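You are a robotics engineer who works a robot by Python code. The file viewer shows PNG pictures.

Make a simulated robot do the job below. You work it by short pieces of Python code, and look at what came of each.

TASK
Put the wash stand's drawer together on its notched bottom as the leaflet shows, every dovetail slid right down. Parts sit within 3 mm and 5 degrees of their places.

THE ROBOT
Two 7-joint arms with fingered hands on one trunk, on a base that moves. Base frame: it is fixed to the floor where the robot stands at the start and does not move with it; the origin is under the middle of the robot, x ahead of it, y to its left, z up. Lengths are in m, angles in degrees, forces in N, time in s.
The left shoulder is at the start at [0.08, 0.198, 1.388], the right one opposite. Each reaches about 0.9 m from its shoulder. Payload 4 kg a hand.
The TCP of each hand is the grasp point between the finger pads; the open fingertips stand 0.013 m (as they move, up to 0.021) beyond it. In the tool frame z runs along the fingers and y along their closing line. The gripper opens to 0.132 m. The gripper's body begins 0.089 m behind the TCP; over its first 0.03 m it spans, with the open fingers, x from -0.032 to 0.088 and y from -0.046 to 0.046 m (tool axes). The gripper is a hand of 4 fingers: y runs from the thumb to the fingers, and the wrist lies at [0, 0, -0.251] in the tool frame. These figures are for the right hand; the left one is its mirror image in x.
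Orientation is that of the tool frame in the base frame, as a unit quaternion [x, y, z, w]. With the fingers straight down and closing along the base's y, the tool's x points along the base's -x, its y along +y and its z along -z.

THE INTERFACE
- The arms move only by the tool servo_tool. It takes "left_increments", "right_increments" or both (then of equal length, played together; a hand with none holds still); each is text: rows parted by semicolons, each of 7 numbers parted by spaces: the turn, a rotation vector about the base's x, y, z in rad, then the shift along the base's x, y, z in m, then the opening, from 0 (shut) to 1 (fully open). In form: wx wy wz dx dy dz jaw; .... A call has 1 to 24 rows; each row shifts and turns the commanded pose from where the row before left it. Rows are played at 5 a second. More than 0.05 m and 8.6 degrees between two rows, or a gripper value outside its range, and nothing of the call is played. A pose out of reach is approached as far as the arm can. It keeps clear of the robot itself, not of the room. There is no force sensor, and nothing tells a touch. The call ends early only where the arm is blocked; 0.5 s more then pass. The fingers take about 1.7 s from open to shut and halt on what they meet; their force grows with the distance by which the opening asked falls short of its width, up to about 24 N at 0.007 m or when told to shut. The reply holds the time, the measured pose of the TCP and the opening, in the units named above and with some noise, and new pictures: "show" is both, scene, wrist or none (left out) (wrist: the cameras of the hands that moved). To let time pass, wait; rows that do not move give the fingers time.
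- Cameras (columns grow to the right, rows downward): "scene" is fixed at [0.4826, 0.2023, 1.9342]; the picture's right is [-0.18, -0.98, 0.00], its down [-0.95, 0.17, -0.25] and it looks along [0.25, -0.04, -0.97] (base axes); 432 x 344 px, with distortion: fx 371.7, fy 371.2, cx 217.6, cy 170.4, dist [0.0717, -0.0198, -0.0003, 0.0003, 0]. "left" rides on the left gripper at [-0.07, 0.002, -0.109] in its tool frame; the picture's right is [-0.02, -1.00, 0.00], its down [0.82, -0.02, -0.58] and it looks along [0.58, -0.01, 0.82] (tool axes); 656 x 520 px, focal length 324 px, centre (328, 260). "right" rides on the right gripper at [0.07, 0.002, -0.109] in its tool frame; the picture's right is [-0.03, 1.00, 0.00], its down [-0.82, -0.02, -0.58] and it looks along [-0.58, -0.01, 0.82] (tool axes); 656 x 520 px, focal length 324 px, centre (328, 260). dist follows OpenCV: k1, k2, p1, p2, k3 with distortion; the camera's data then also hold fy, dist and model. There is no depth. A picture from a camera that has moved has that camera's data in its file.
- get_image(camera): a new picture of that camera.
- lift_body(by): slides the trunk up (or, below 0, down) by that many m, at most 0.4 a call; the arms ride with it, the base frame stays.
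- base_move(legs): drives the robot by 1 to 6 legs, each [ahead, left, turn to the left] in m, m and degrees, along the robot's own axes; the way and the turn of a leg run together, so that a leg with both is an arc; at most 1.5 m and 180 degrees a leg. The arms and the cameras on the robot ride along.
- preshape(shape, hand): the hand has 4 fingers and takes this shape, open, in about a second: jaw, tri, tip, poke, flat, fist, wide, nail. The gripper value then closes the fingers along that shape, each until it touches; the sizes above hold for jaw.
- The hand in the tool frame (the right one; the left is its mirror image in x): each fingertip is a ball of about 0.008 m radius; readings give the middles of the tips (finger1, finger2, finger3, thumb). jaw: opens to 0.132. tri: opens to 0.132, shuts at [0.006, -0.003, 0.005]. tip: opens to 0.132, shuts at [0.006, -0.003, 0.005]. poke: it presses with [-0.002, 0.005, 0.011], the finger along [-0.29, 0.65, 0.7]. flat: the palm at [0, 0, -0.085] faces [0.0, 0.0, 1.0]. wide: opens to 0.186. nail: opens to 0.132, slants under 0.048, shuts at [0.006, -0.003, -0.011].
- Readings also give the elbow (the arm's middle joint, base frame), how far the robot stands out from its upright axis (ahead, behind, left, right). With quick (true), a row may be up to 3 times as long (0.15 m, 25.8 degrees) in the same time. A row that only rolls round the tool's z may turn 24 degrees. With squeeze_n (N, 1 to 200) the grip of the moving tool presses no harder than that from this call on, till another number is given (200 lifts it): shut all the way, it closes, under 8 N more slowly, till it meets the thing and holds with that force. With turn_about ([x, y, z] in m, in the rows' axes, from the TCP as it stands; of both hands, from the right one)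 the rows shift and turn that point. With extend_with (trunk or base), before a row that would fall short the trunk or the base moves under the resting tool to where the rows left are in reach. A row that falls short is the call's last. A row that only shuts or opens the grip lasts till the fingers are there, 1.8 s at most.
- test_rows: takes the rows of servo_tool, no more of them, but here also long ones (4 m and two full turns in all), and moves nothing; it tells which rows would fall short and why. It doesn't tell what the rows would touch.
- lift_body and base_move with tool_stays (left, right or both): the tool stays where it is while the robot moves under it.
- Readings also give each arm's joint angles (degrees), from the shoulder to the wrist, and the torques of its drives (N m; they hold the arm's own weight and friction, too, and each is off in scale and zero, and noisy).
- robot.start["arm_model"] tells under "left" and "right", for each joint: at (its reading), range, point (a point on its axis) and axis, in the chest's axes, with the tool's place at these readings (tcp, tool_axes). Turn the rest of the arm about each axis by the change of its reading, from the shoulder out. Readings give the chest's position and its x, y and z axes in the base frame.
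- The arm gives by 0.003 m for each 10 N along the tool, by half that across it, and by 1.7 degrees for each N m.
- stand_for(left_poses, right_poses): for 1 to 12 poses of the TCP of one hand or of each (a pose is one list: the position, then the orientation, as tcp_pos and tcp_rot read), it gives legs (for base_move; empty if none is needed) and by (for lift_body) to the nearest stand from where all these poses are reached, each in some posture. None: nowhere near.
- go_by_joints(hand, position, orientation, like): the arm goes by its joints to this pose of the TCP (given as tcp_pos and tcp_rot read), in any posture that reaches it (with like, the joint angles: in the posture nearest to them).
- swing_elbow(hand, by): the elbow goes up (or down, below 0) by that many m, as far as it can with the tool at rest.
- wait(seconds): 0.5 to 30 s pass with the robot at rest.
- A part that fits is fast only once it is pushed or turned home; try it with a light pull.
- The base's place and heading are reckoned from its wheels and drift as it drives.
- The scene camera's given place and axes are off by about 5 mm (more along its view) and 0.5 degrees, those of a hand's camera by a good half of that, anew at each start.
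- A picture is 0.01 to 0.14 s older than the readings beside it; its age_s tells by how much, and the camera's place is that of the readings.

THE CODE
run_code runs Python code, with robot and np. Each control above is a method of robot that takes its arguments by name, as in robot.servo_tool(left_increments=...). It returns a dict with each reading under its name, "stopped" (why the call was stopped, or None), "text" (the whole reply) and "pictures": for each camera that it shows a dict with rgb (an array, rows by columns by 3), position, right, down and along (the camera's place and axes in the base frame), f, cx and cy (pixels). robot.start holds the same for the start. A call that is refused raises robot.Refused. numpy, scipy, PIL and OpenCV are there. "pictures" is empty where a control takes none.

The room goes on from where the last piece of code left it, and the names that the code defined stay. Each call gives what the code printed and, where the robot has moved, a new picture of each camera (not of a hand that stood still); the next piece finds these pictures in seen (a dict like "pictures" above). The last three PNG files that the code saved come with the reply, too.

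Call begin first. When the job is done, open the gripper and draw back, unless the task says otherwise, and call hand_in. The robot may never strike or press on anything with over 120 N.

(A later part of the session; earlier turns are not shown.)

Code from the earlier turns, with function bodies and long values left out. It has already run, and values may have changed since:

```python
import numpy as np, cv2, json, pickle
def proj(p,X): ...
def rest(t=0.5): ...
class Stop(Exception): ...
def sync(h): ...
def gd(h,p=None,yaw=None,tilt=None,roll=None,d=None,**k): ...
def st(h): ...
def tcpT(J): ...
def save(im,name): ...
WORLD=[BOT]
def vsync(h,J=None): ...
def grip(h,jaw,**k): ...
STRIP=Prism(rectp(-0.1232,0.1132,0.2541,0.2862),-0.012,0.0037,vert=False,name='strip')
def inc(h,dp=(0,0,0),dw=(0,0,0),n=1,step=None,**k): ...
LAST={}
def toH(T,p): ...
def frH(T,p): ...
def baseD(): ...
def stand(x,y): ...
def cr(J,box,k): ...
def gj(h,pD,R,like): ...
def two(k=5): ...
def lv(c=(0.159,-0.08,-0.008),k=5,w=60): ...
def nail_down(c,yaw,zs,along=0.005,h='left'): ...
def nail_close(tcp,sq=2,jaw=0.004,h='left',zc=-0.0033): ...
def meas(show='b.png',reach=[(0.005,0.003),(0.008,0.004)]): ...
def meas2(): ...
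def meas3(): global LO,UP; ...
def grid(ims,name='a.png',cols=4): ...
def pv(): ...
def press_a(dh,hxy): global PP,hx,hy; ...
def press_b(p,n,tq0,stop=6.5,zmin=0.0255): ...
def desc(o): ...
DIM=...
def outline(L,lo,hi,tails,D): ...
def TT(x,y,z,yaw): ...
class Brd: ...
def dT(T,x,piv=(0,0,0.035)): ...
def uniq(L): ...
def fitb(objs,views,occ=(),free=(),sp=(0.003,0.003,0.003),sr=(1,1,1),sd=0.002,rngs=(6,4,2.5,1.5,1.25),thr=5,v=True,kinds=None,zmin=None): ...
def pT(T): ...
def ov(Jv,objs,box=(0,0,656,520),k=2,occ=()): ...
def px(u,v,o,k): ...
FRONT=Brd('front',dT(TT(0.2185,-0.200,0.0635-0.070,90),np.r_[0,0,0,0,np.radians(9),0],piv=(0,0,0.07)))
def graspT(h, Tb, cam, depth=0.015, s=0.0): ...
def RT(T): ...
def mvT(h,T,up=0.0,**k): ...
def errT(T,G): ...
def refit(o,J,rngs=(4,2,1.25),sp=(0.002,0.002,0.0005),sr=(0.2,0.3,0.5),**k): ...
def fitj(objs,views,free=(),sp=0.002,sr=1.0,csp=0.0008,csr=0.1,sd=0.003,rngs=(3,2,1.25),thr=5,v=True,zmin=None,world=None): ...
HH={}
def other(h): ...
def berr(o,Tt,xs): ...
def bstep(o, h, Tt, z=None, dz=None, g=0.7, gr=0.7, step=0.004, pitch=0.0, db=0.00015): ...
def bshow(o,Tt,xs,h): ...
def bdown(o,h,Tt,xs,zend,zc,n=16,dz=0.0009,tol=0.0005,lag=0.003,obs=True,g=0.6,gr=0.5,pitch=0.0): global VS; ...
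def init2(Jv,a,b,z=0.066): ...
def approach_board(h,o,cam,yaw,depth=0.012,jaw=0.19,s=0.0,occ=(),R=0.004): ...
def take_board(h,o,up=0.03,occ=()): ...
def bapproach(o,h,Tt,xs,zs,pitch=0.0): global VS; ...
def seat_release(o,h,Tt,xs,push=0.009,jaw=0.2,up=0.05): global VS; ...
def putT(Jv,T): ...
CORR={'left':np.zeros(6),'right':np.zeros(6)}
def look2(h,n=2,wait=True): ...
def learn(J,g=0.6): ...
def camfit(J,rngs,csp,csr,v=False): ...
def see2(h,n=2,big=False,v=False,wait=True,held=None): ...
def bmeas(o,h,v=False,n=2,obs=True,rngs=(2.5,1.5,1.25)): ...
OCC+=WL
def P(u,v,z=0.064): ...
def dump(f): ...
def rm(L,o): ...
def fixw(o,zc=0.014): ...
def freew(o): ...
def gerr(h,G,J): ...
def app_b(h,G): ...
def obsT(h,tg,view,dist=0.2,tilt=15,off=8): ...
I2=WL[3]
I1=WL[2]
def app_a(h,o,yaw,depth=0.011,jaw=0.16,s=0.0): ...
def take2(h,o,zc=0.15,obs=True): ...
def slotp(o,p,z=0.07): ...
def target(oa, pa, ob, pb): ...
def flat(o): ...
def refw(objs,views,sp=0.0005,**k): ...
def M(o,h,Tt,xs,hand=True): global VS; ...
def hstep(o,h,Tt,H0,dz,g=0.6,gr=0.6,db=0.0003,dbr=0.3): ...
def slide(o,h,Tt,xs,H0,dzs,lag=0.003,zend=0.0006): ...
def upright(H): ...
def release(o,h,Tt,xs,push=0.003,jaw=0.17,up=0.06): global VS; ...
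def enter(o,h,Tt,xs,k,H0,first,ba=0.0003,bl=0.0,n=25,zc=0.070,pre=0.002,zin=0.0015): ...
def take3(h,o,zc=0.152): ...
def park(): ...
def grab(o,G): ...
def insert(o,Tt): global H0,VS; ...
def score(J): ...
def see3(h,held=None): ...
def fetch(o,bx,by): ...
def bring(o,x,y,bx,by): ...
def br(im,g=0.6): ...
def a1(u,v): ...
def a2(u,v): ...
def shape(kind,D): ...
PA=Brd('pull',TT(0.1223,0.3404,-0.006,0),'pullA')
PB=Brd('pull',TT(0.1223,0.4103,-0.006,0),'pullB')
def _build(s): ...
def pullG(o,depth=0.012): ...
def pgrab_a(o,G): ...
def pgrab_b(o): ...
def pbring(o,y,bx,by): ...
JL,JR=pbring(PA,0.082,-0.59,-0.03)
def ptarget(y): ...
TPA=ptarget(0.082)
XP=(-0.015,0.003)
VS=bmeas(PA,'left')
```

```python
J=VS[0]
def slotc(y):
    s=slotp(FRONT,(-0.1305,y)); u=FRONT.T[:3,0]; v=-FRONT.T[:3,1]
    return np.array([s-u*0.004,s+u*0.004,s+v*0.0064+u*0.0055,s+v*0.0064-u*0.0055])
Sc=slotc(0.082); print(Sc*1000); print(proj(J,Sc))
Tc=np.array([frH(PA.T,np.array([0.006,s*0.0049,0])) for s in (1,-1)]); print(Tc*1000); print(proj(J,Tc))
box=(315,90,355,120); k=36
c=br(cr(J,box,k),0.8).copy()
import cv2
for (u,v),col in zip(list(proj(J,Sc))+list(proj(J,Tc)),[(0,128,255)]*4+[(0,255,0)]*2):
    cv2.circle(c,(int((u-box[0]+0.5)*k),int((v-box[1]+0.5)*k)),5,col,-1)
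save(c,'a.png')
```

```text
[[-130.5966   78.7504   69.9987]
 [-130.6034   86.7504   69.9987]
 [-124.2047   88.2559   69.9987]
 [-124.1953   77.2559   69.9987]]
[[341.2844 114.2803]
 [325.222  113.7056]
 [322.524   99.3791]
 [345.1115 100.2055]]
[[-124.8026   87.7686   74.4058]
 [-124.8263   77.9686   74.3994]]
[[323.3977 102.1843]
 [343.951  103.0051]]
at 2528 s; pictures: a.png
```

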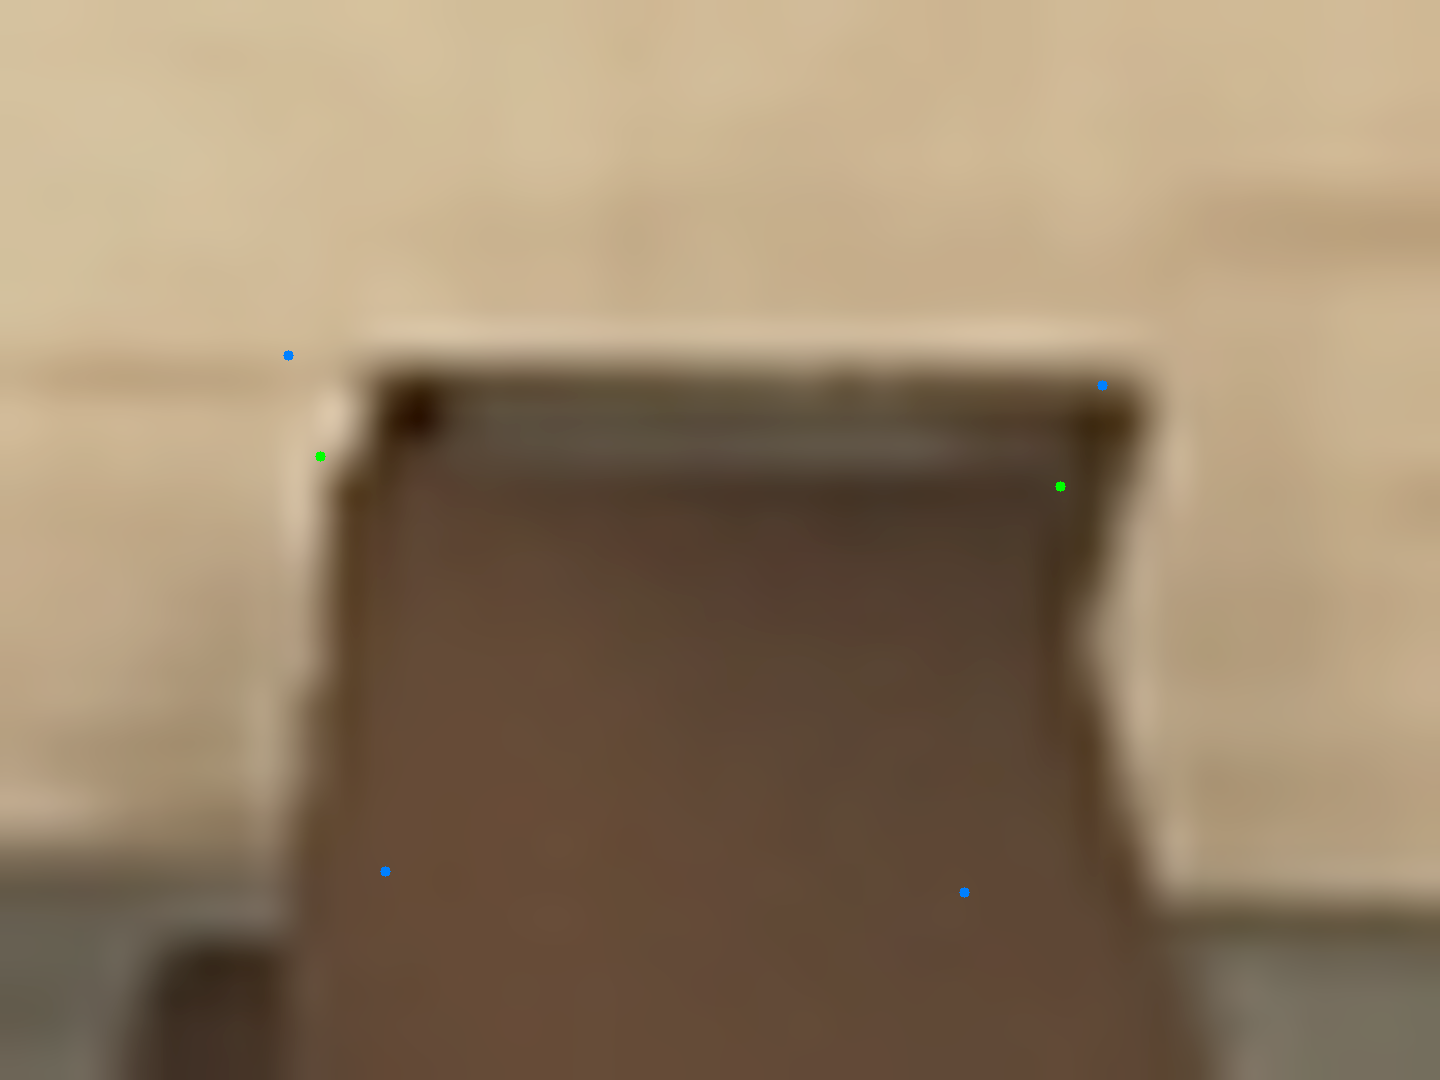

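```python
DIM['sp']=0.0817; FRONT.build()
TPA=ptarget(0.082); print(pT(TPA))
def penter(o,Tt,h='left',n=25,pre=0.0009,zc=0.070):
    E,ro=berr(o,Tt,XP); H0=HH[h].copy(); ip=0
    pat=[(0,0),(0,-0.0004),(0,0.0004),(-0.0004,0),(0.0003,0),(-0.0004,-0.0004),(-0.0004,0.0004)]
    for i in range(n):
        z=E[1,2]
        if z<zc-0.002: print('  in'); return E
        e=E[1,:2]-np.array(pat[ip]); zu=frH(tcpT(LAST[h])@H0,np.array([0.003,0,0]))[2]
        if z>zc+0.0005:
            d=np.where(np.abs(e)>0.0002,-0.6*e,0); dz=-min(0.0012,max(0.0006,(z-zc)*0.4))
            if z<zc+0.0016 and np.abs(e).max()>0.0005: dz=-0.0001
        else:
            d=np.where(np.abs(e)>0.00015,-np.sign(e)*np.clip(np.abs(e),0.00025,0.0005),0)
            dz=-0.0006 if zu>z-pre else (0.0004 if zu<z-pre-0.001 else 0)
            if not d.any() and dz==0: ip=(ip+1)%len(pat); print('   next offset',pat[ip]); continue
        inc(h,(d[0],d[1],dz)); E,ro=M(o,h,Tt,XP)
        pit=np.degrees(np.arcsin((E[0,2]-E[1,2])/0.018))
        if abs(pit)>3: print('  pitched',pit); return None
    return None
E=penter(PA,TPA)
print(pT(PA.T))
grid([ov(VS[0],[PA,FRONT],box=(290,80,390,230),k=8),ov(VS[1],[PA,FRONT],box=(290,180,390,330),k=8)],'a.png',2)
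```

```text
p=[-130.9    81.96    0.  ] yaw=0.05 pitch=0.00 roll=0.00
   [[0.02, 0.2, 73.65], [0.02, 0.14, 73.63]] roll 0.05 [ 6.7 10.7  7. ] hand lean(x,y) [-1.33  0.24]
   [[-0.02, 0.34, 72.07], [-0.02, 0.28, 72.02]] roll 0.04 [ 6.7 10.6  6.9] hand lean(x,y) [-1.33  0.24]
   [[-0.15, -0.42, 71.36], [-0.15, -0.47, 71.31]] roll 0.14 [ 7.1 11.   6.9] hand lean(x,y) [-1.33  0.23]
   [[-0.12, -0.22, 70.72], [-0.12, -0.27, 70.68]] roll 0.15 [ 6.8 11.1  7. ] hand lean(x,y) [-1.33  0.24]
   [[-0.12, -0.02, 70.09], [-0.12, -0.06, 70.04]] roll 0.14 [ 6.8 10.8  6.6] hand lean(x,y) [-1.34  0.24]
   [[-0.09, 0.13, 69.42], [-0.09, 0.08, 69.38]] roll 0.13 [ 7.2 10.7  7. ] hand lean(x,y) [-1.34  0.23]
   [[0.3, -0.24, 68.89], [0.3, -0.19, 68.98]] roll 0.44 [ 7.3 10.8  7.2] hand lean(x,y) [-1.35  0.21]
   [[-0.07, -0.07, 68.23], [-0.07, -0.1, 68.5]] roll 0.31 [ 6.8 11.1  7.1] hand lean(x,y) [-1.34  0.23]
   [[-0.47, 0.05, 67.45], [-0.47, -0.0, 67.59]] roll 0.22 [ 6.7 11.   6.7] hand lean(x,y) [-1.34  0.23]
  in
p=[-131.37   81.96   67.57] yaw=-0.12 pitch=-0.43 roll=0.22
at 2537 s; pictures: scene, left, a.png
```

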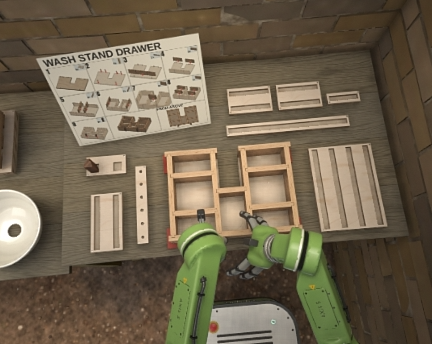

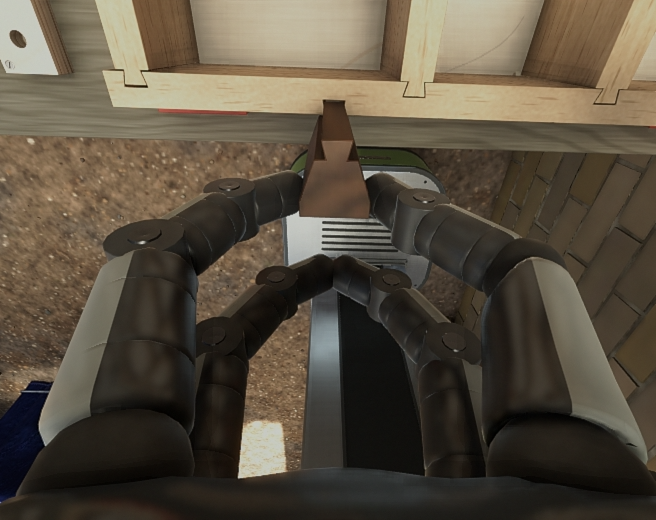

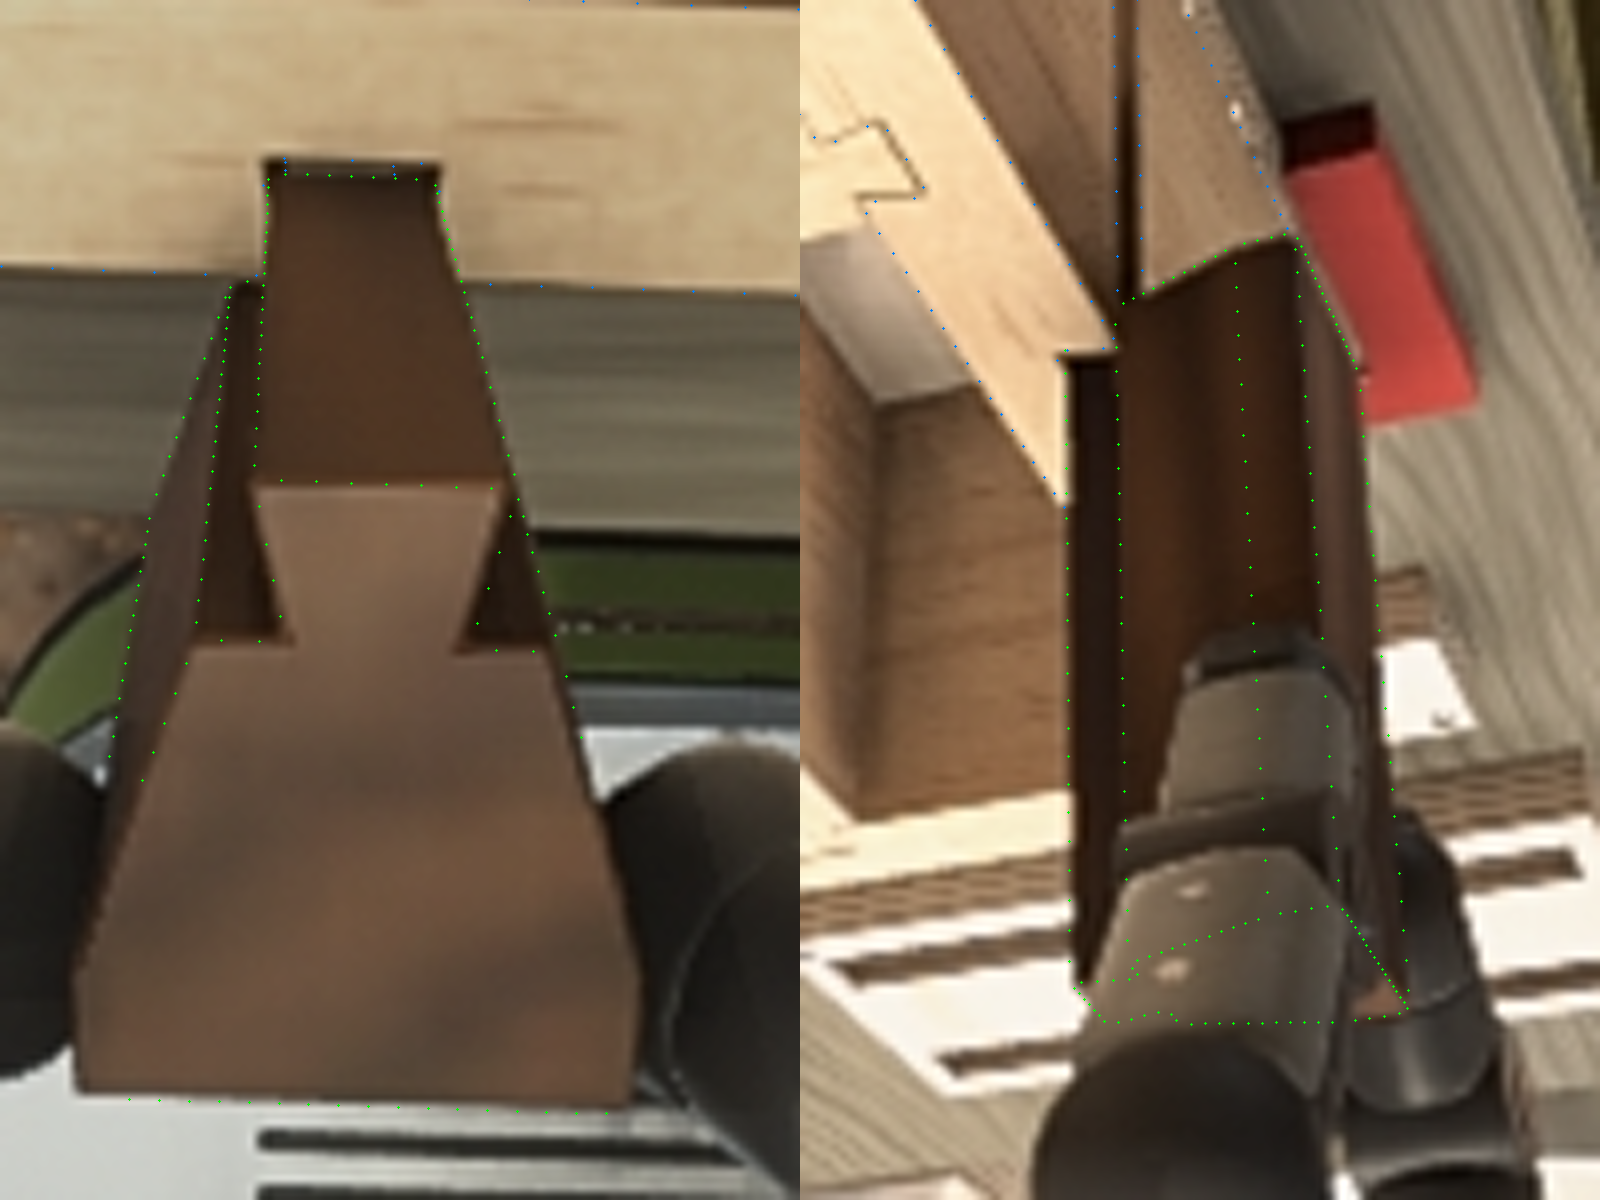

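```python
def pslide(o,Tt,dzs,h='left',lag=0.003):
    E,ro=berr(o,Tt,XP); zc=E[1,2]
    for dz in dzs:
        z=E[1,2]
        if z<0.0006: break
        e=(frH(o.T,np.array([0,0,0.058]))-frH(Tt,np.array([0,0,0.058])))[:2]
        d=np.where(np.abs(e)>0.0003,-0.6*e,0); s=min(dz,z+0.0003); zc=min(zc,z+0.001)-s
        inc(h,(d[0],d[1],-s),step=0.004); E,ro=M(o,h,Tt,XP); print('      top err',np.round(e*1000,2),pT(o.T))
        if E[1,2]-zc>lag: print('LAG'); break
        if abs(E[0,2]-E[1,2])>0.0009: print('PITCH'); break
    return E
E=pslide(PA,TPA,[0.002,0.003,0.004,0.005,0.005,0.006,0.006,0.006,0.006,0.006,0.005,0.005])
grid([ov(VS[0],[PA,FRONT],box=(290,80,390,230),k=8),ov(VS[1],[PA,FRONT],box=(290,130,390,280),k=8)],'a.png',2)
```

```text
[[0.07, 0.08, 65.85], [0.07, 0.04, 65.88]] roll 0.14 [ 7.3 10.9  6.8] hand lean(x,y) [-1.34  0.24]
      top err [-0.91 -0.21] p=[-130.83   82.     65.87] yaw=-0.08 pitch=-0.08 roll=0.14
   [[-0.01, 0.2, 63.37], [-0.01, 0.16, 63.36]] roll 0.12 [ 7.3 10.7  6.7] hand lean(x,y) [-1.36  0.23]
      top err [-0.02 -0.1 ] p=[-130.91   82.13   63.36] yaw=-0.06 pitch=0.03 roll=0.12
   [[0.08, 0.04, 59.22], [0.08, -0.09, 59.53]] roll -0.28 [ 7.  10.6  6.8] hand lean(x,y) [-1.37  0.25]
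      top err [0.02 0.05] p=[-130.82   81.89   59.47] yaw=-0.36 pitch=-0.99 roll=-0.28
   [[-0.21, -0.14, 54.55], [-0.21, -0.21, 54.49]] roll 0.23 [ 7.1 11.   6.9] hand lean(x,y) [-1.33  0.2 ]
      top err [-0.92  0.22] p=[-131.11   81.76   54.5 ] yaw=-0.17 pitch=0.21 roll=0.23
   [[-0.28, 0.17, 48.93], [-0.28, 0.14, 48.78]] roll 0.07 [ 6.9 10.9  6.6] hand lean(x,y) [-1.36  0.23]
      top err [-0.   -0.43] p=[-131.18   82.1    48.8 ] yaw=-0.02 pitch=0.50 roll=0.07
   [[-0.34, 0.14, 42.47], [-0.34, 0.09, 42.34]] roll -0.04 [ 7.2 10.6  6.7] hand lean(x,y) [-1.36  0.24]
      top err [0.22 0.08] p=[-131.24   82.06   42.36] yaw=-0.09 pitch=0.40 roll=-0.04
   [[-0.63, 0.06, 36.56], [-0.63, 0.1, 36.2]] roll -0.01 [ 7.1 10.6  6.6] hand lean(x,y) [-1.33  0.32]
      top err [0.07 0.14] p=[-131.53   82.04   36.26] yaw=0.18 pitch=1.15 roll=-0.01
   [[-0.28, 0.19, 31.33], [-0.28, 0.19, 31.19]] roll 0.00 [ 7.  10.4  6.8] hand lean(x,y) [-1.34  0.36]
      top err [0.53 0.1 ] p=[-131.18   82.14   31.21] yaw=0.04 pitch=0.45 roll=0.00
   [[-0.53, -0.06, 24.92], [-0.53, -0.01, 24.86]] roll -0.14 [ 7.2 10.5  6.8] hand lean(x,y) [-1.32  0.57]
      top err [0.17 0.18] p=[-131.43   81.94   24.87] yaw=0.20 pitch=0.19 roll=-0.14
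   [[-0.27, -0.07, 19.15], [-0.27, -0.04, 19.22]] roll -0.19 [ 6.9 10.3  6.6] hand lean(x,y) [-1.32  0.64]
      top err [-0.34  0.13] p=[-131.17   81.91   19.21] yaw=0.15 pitch=-0.22 roll=-0.19
   [[-0.31, 0.09, 13.87], [-0.31, 0.09, 13.78]] roll -0.14 [ 7.2 10.3  6.5] hand lean(x,y) [-1.32  0.63]
      top err [-0.49  0.15] p=[-131.21   82.05   13.79] yaw=0.07 pitch=0.30 roll=-0.14
   [[-0.63, 0.08, 8.82], [-0.63, 0.09, 8.6]] roll -0.21 [ 7.3 10.9  6.8] hand lean(x,y) [-1.31  0.68]
      top err [-0.01  0.24] p=[-131.53   82.05    8.64] yaw=0.10 pitch=0.70 roll=-0.21
at 2552 s; pictures: scene, left, a.png
```

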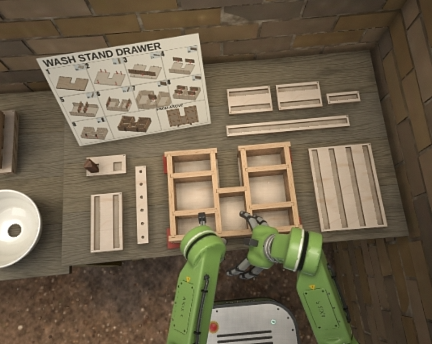

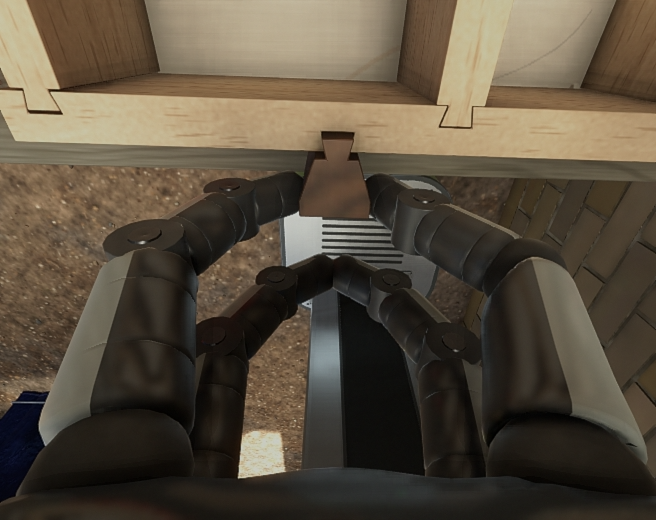

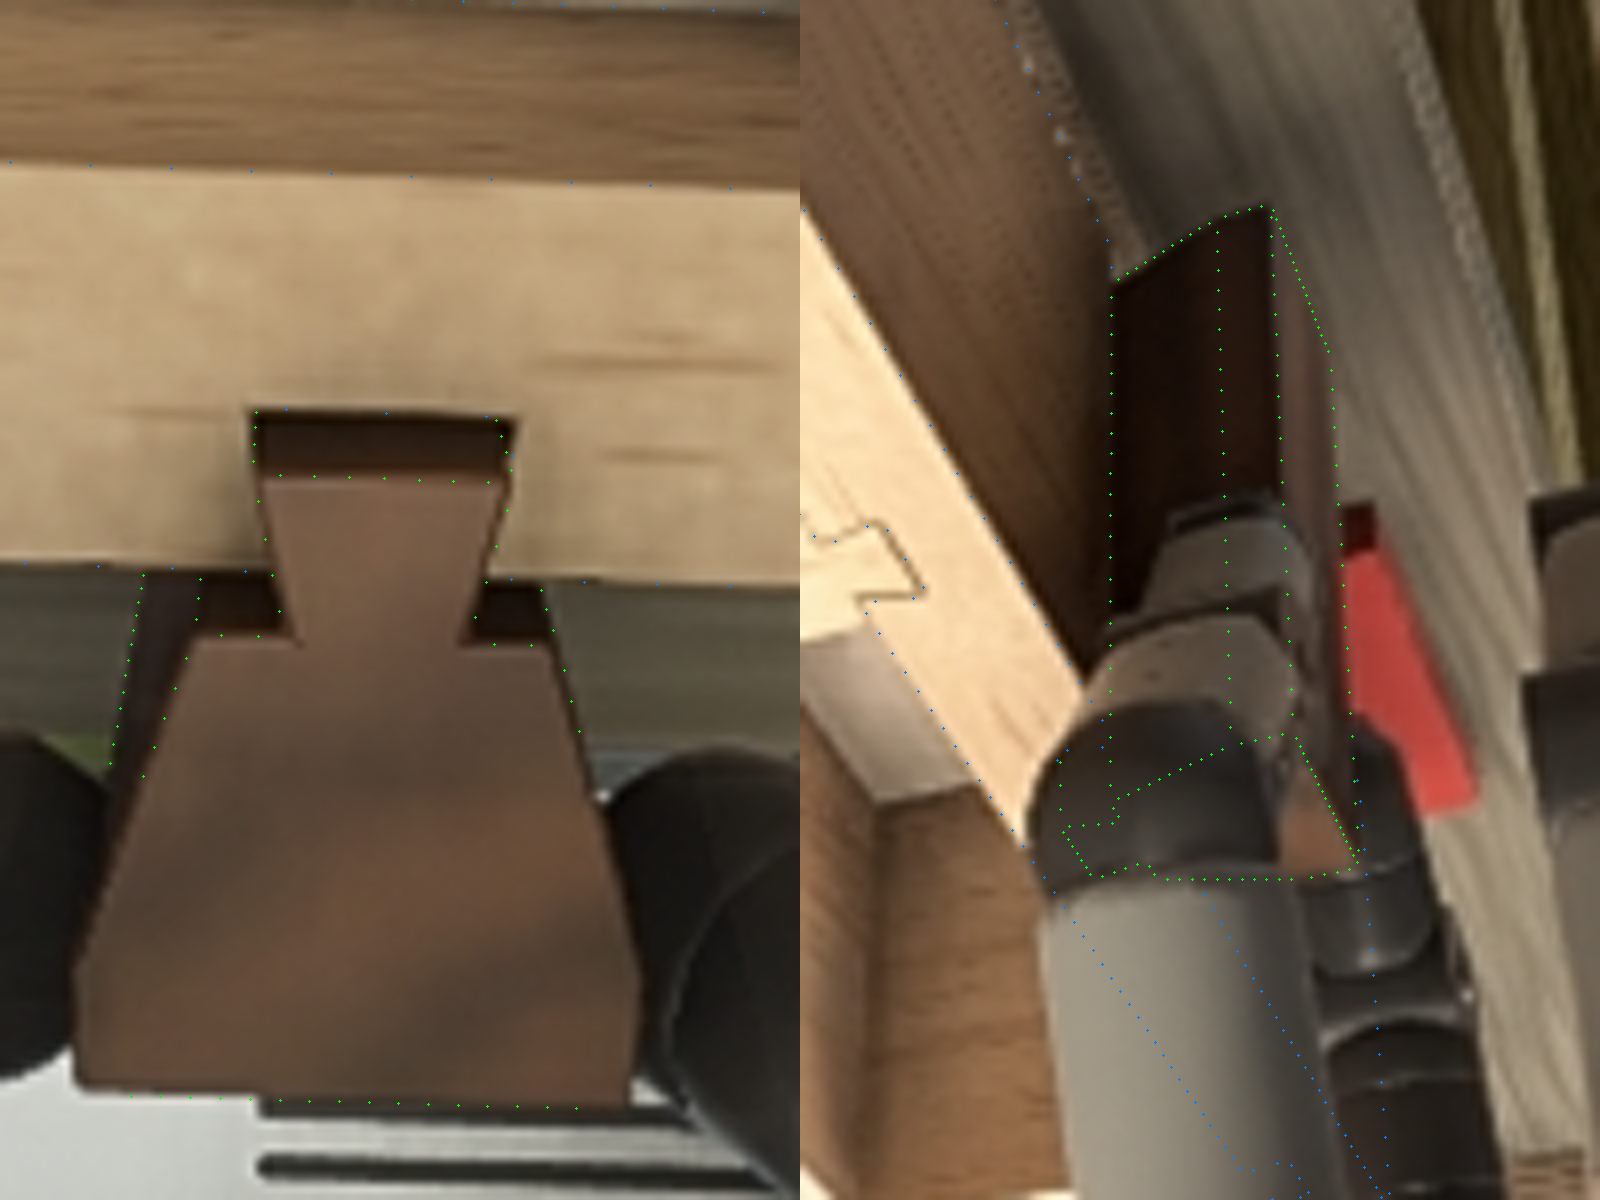

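```python
E=pslide(PA,TPA,[0.004,0.003,0.002,0.001,0.001])
def prelease(o,Tt):
    global VS
    inc('left',(0,0,-0.0015)); E,ro=M(o,'left',Tt,XP); inc('left',(0,0,0.001))
    if E[1,2]>0.001: raise Stop('not down')
    grip('left',0.26); inc('left',(0,0,0.025),step=0.006)
    VS=[see2('left',2),see2('right',2,wait=False)]
    fitj([o],VS,sp=0.001,sr=0.5,rngs=(2.5,1.5,1.25)); print(np.round(berr(o,Tt,XP)[0]*1000,2).tolist())
    rm(OCC,o); WORLD.append(o)
    grid([cr(VS[0],(290,70,390,220),8),cr(VS[1],(290,130,390,280),8)],'a.png',2)
    inc('left',(0,0,0.06),step=0.015)
prelease(PA,TPA)
```

```text
[[-0.33, 0.2, 3.85], [-0.33, 0.24, 3.73]] roll 0.13 [ 6.6 10.3  6.5] hand lean(x,y) [-1.31  0.64]
      top err [0.08 0.31] p=[-131.23   82.19    3.75] yaw=0.19 pitch=0.38 roll=0.13
   [[-0.48, 0.38, 1.04], [-0.48, 0.43, 0.93]] roll 0.30 [ 7.3 10.1  6.6] hand lean(x,y) [-1.32  0.61]
      top err [0.06 0.11] p=[-131.38   82.37    0.95] yaw=0.19 pitch=0.37 roll=0.30
   [[-0.5, 0.22, 0.45], [-0.5, 0.3, 0.39]] roll 0.00 [ 7.2 10.1  6.8] hand lean(x,y) [-1.33  0.61]
      top err [-0.1   0.12] p=[-131.4    82.24    0.4 ] yaw=0.32 pitch=0.19 roll=0.00
   [[-0.17, 0.01, 0.73], [-0.17, 0.08, 0.69]] roll -0.27 [7.1 9.7 6.3] hand lean(x,y) [-1.48  0.64]
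  fit n=1430 inl=1221 med=0.21 [(0, 0, 89), (0, -1, 319), (1, 0, 132), (1, -1, 890)] cam [[-0.0, -0.0, -0.0], [0.0, 0.0, -0.0]]
   pullA p=[-131.28   82.05    0.44] yaw=0.15 pitch=-0.10 roll=-0.08 sd [0.07 0.09 0.15] [0.14 0.13 0.24]
[[-0.38, 0.07, 0.42], [-0.38, 0.1, 0.45]]
at 2561 s; pictures: scene, left, a.png
```

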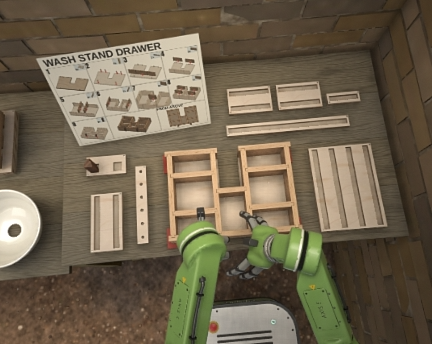

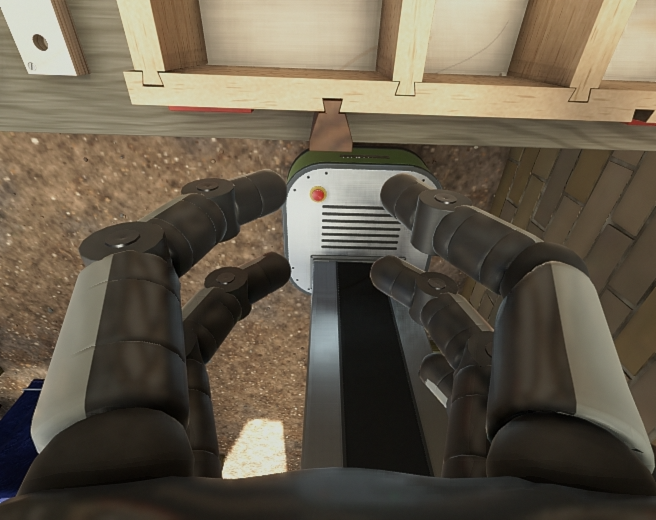

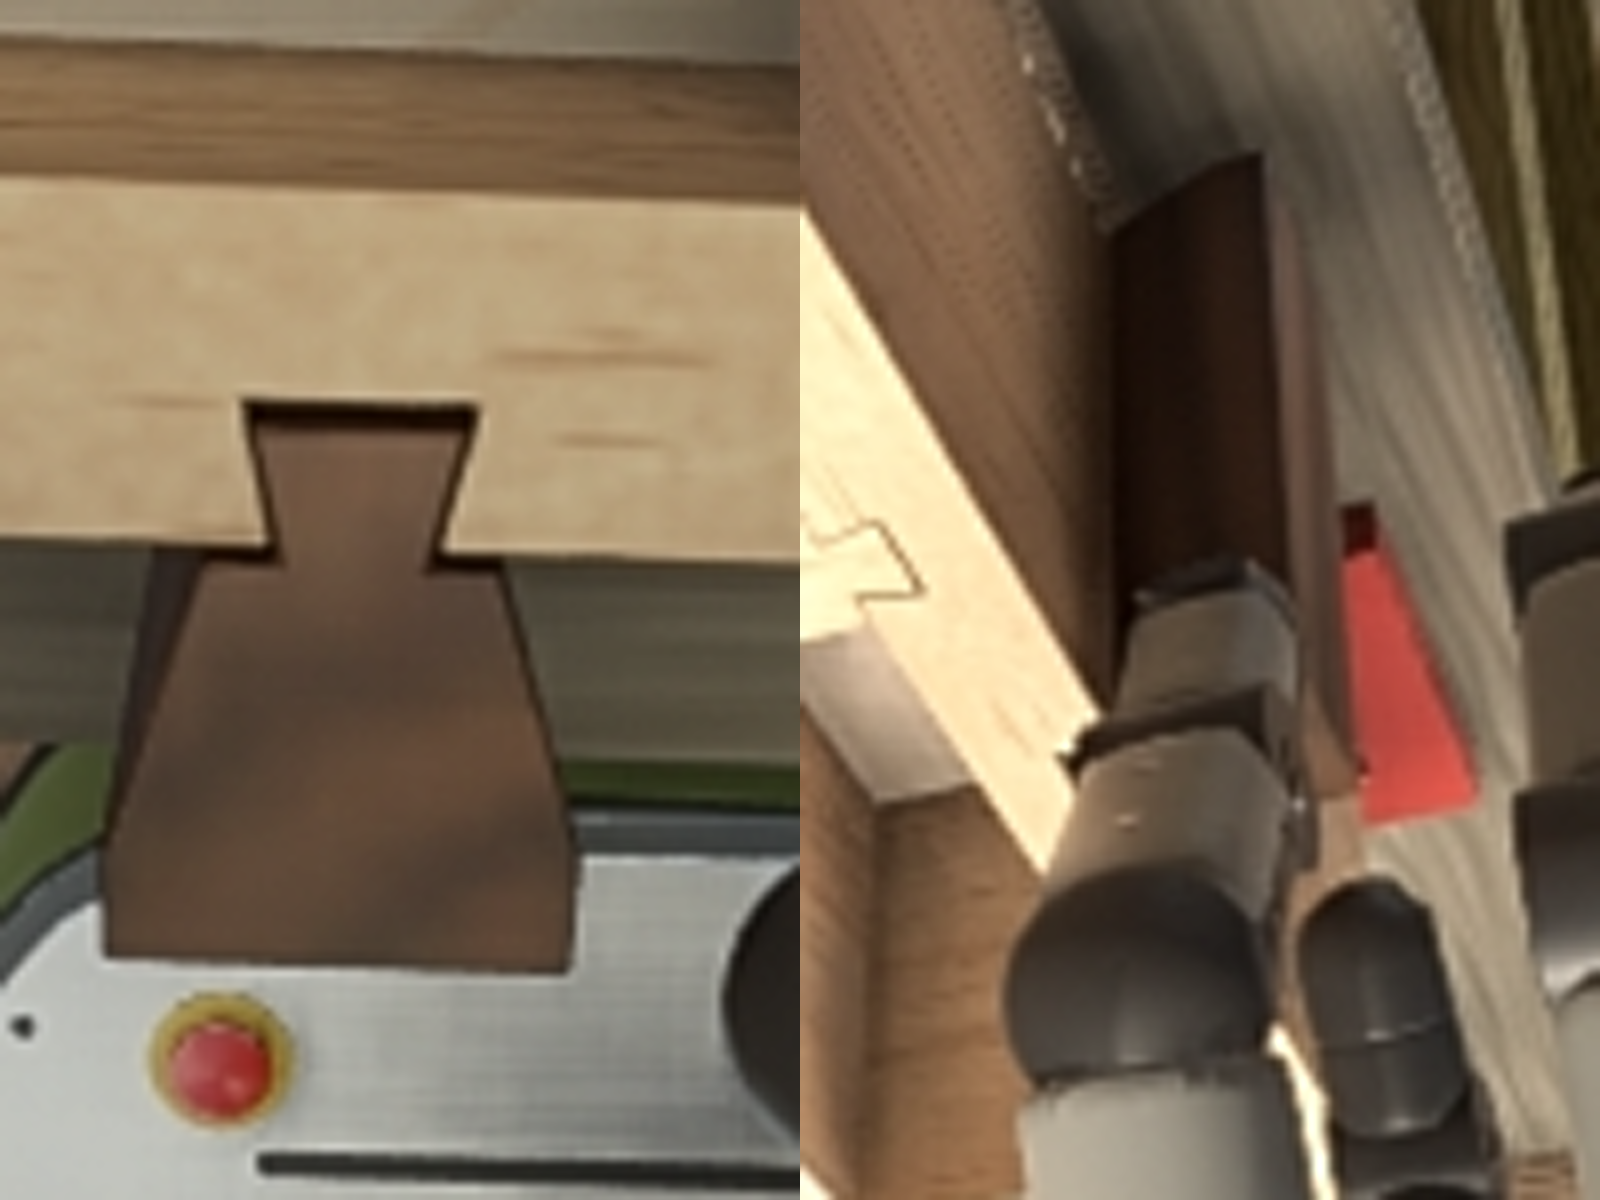

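```python
sync('left'); sync('right'); b=baseD()
gd('right',(b[0]+0.44,b[1]-0.17,0.157),yaw=90,tilt=0,roll=0,step=0.02)
gd('left',(b[0]+0.45,b[1]+0.19,0.15),yaw=0,tilt=0,roll=0,step=0.02)
stand(-0.46,0.125); sync('left'); sync('right'); st('left')
GB=pullG(PB); GB[0,3]-=0.0005
gd('left',(0.085,0.36,0.135),yaw=0,tilt=0,roll=0,step=0.02,jaw=0.26)
J=see3('left'); vsync('left',J)
mvT('left',GB,0.065,step=0.015)
J=see2('left',2,v=True); vsync('left',J); mvT('left',GB,0.04,step=0.008,test=False)
J=see2('left',2,v=True); gerr('left',GB,J); st('left')
save(ov(J,[PB,STRIP],k=2),'a.png')
```

```text
base at [-0.4519  0.122 ] [0.2488, 0.2957, -5.0] None
left t=2567.0 D=[ -7.5 316.2 148.6] ang=[-0.2  0.2 -0.1] err=[0. 0. 0.] w=33.5 q=[-2.0, -33.3, 87.1, 54.2, 52.5, -138.3, 143.8] el=[-0.31  0.32  0.34]
   start (0, 0) 281 [ 85.7 353.4 136.8]
   start (0, 0.004) 80 [ 83.5 361.1 135.9]
   start (0, -0.004) 281 [ 85.8 353.3 136.9]
   start (0.004, 0) 282 [ 85.7 353.4 136.8]
   start (-0.004, 0) 135 [ 80.3 353.9 137.1]
  cam left 290 240 0.22 [ 0.03 -0.09  0.13] [0.05 0.02 0.  ]
  cam left 211 178 0.16 [ 0.9   1.35 -0.46] [-0.1  -0.01 -0.04]
  cam left 204 175 0.17 [-0.78  1.56 -0.71] [-0.05  0.03 -0.01]
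  grasp err [  0.5   0.8 -40. ] [ 0.06  0.29 -0.11]
left t=2572.4 D=[ 87.5 415.3  97.1] ang=[ 0.8 -0.1 -0. ] err=[-0.3  4.8  0.1] w=33.5 q=[10.7, -1.6, 63.3, 37.4, 42.5, -122.7, 121.8] el=[-0.22  0.35  0.34]
at 2572 s; pictures: scene, right, left, a.png
```

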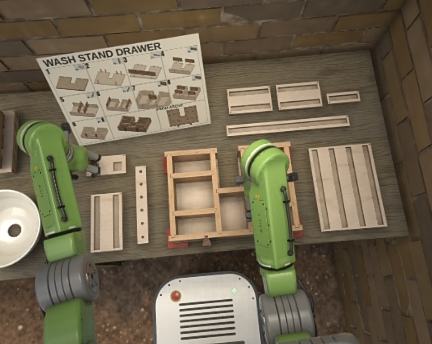

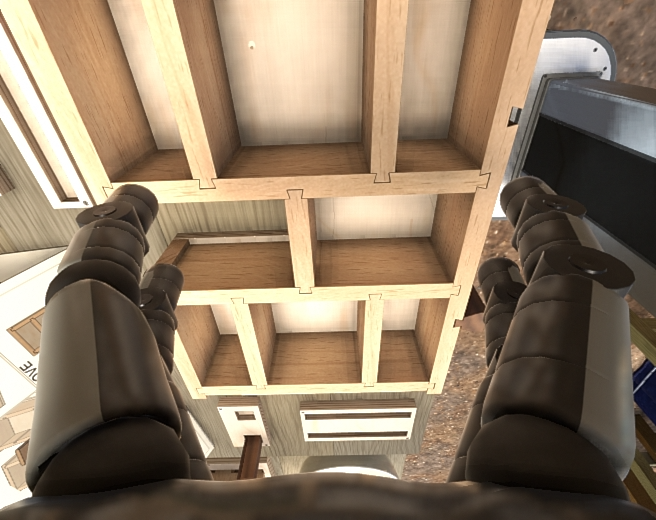

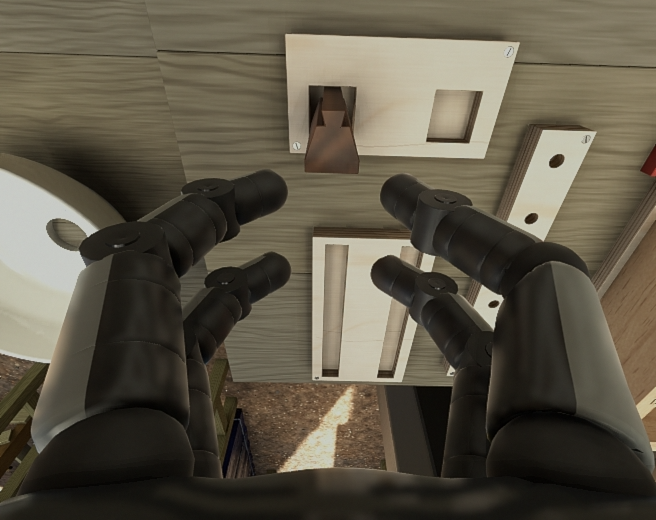

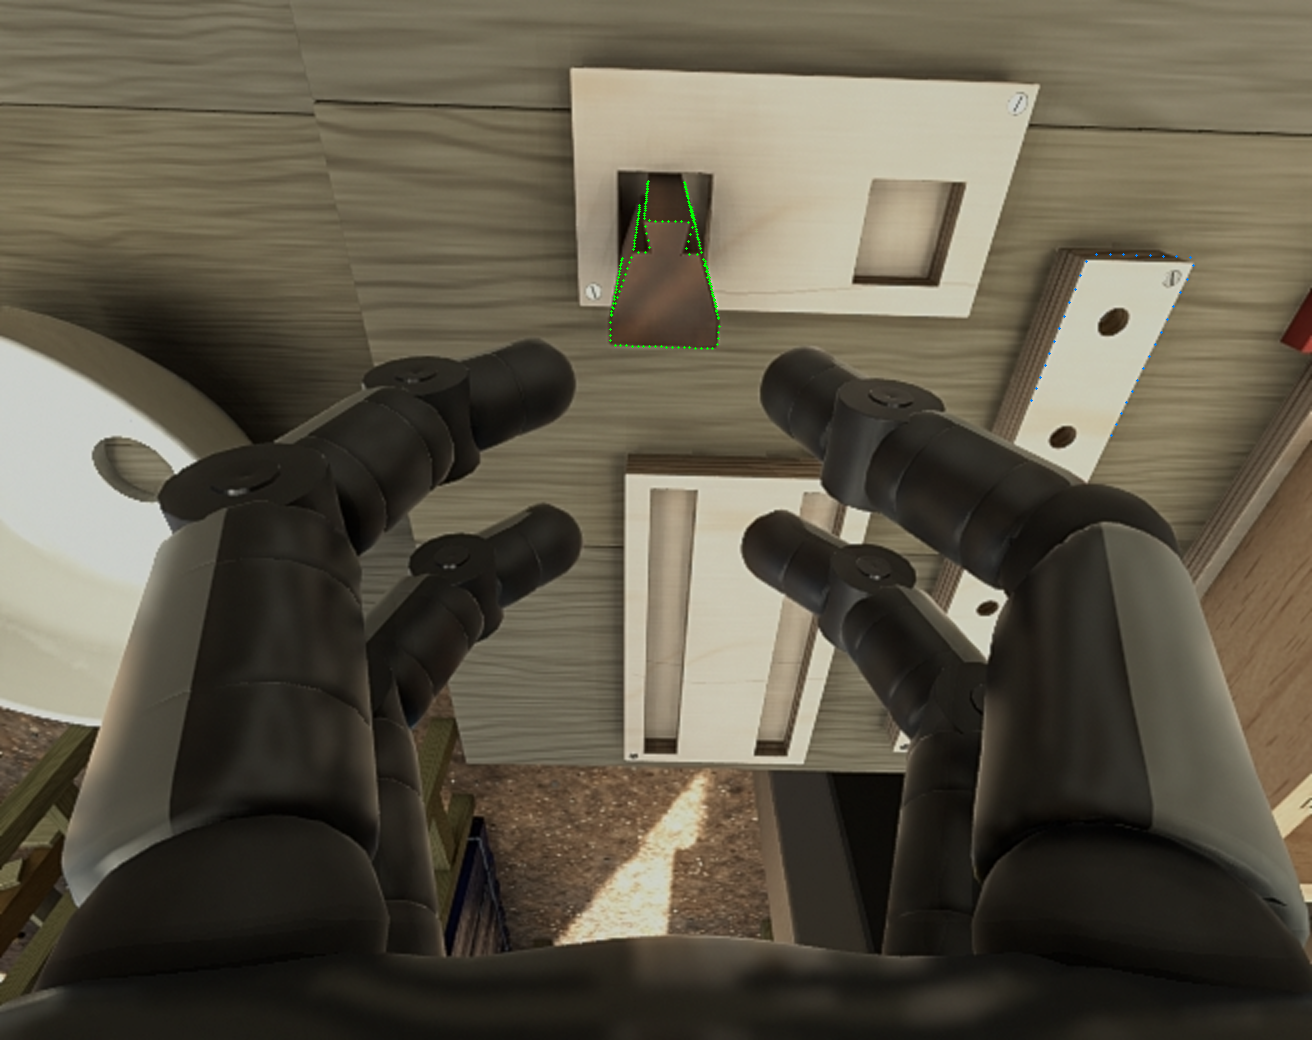

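```python
J=pgrab_a(PB,GB)
tp=np.array([toH(PB.T,frH(tcpT(J),np.array(t))) for t in J['read']['left_fingertips']])
if abs(tp[[0,3],0].mean()+0.0168)<0.0012 and abs(tp[[0,3],1].mean())<0.0012:
    J=pgrab_b(PB)
```

```text
cam left 157 127 0.28 [-0.43  0.61 -0.84] [-0.02  0.03  0.03]
  grasp err [  0.7   0.8 -39.5] [ 0.07  0.28 -0.14]
  cam left 160 123 0.23 [ 0.52 -1.5  -0.29] [-0.06  0.01  0.01]
  grasp err [ -0.3  -0.1 -25. ] [ 0.08 -0.4  -0.13]
  cam left 161 137 0.22 [1.14 0.37 0.61] [-0.03  0.01 -0.  ]
  grasp err [  0.1  -0.3 -11.5] [ 0.21  0.03 -0.08]
  cam left 155 120 0.28 [-0.12 -1.09 -0.43] [-0.01  0.04  0.01]
  grasp err [-0.1  1.  -1.1] [ 0.22 -0.02  0.41]
left t=2577.2 D=[ 86.8 416.2  58.9] ang=[ 0.4 -0.   0.1] err=[-1.   5.7  1.9] w=33.5 q=[10.7, 0.3, 57.0, 36.9, 38.5, -115.5, 117.3] el=[-0.22  0.35  0.32]
  grasp err [ 0.2  0.3 -0.1] [ 0.2  -0.15  0.26]
[[-17.   24.5  58. ]
 [-53.7  24.7  58.3]
 [-53.6 -25.1  58. ]
 [-17.9 -25.8  56.9]]
  fit n=142 inl=119 med=0.20 [(0, 0, 109), (0, -1, 33)] cam [[0.1, 0.3, 0.4]]
   pullB p=[121.96 410.65  -6.62] yaw=0.25 pitch=0.50 roll=-0.88 sd [0.38 0.33 0.5 ] [0.14 0.25 0.24]
left t=2580.6 D=[ 86.5 415.8  57.4] ang=[ 0.4 -0.   0.1] err=[-1.2  4.6  1.2] w=12.4 q=[10.8, 0.5, 56.8, 36.8, 38.4, -115.3, 117.0] el=[-0.22  0.35  0.33]
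[[-0.0183, 0.0192, 0.0054], [0.0178, 0.0044, 0.0038], [0.0181, -0.0054, 0.0041], [-0.0182, -0.0148, 0.0046]]
  fit n=204 inl=186 med=0.12 [(0, 0, 154), (0, -1, 50)] cam [[0.1, 0.0, 0.0]]
   pullB p=[123.22 412.28  15.87] yaw=0.27 pitch=1.08 roll=-1.10 sd [0.28 0.29 0.51] [0.11 0.14 0.2 ]
[[-0.9997  0.011  -0.0196 -0.0338]
 [ 0.0107  0.9998  0.0164  0.0016]
 [ 0.0198  0.0162 -0.9997  0.0624]
 [ 0.      0.      0.      1.    ]]
at 2583 s; pictures: scene, left, a.png
```

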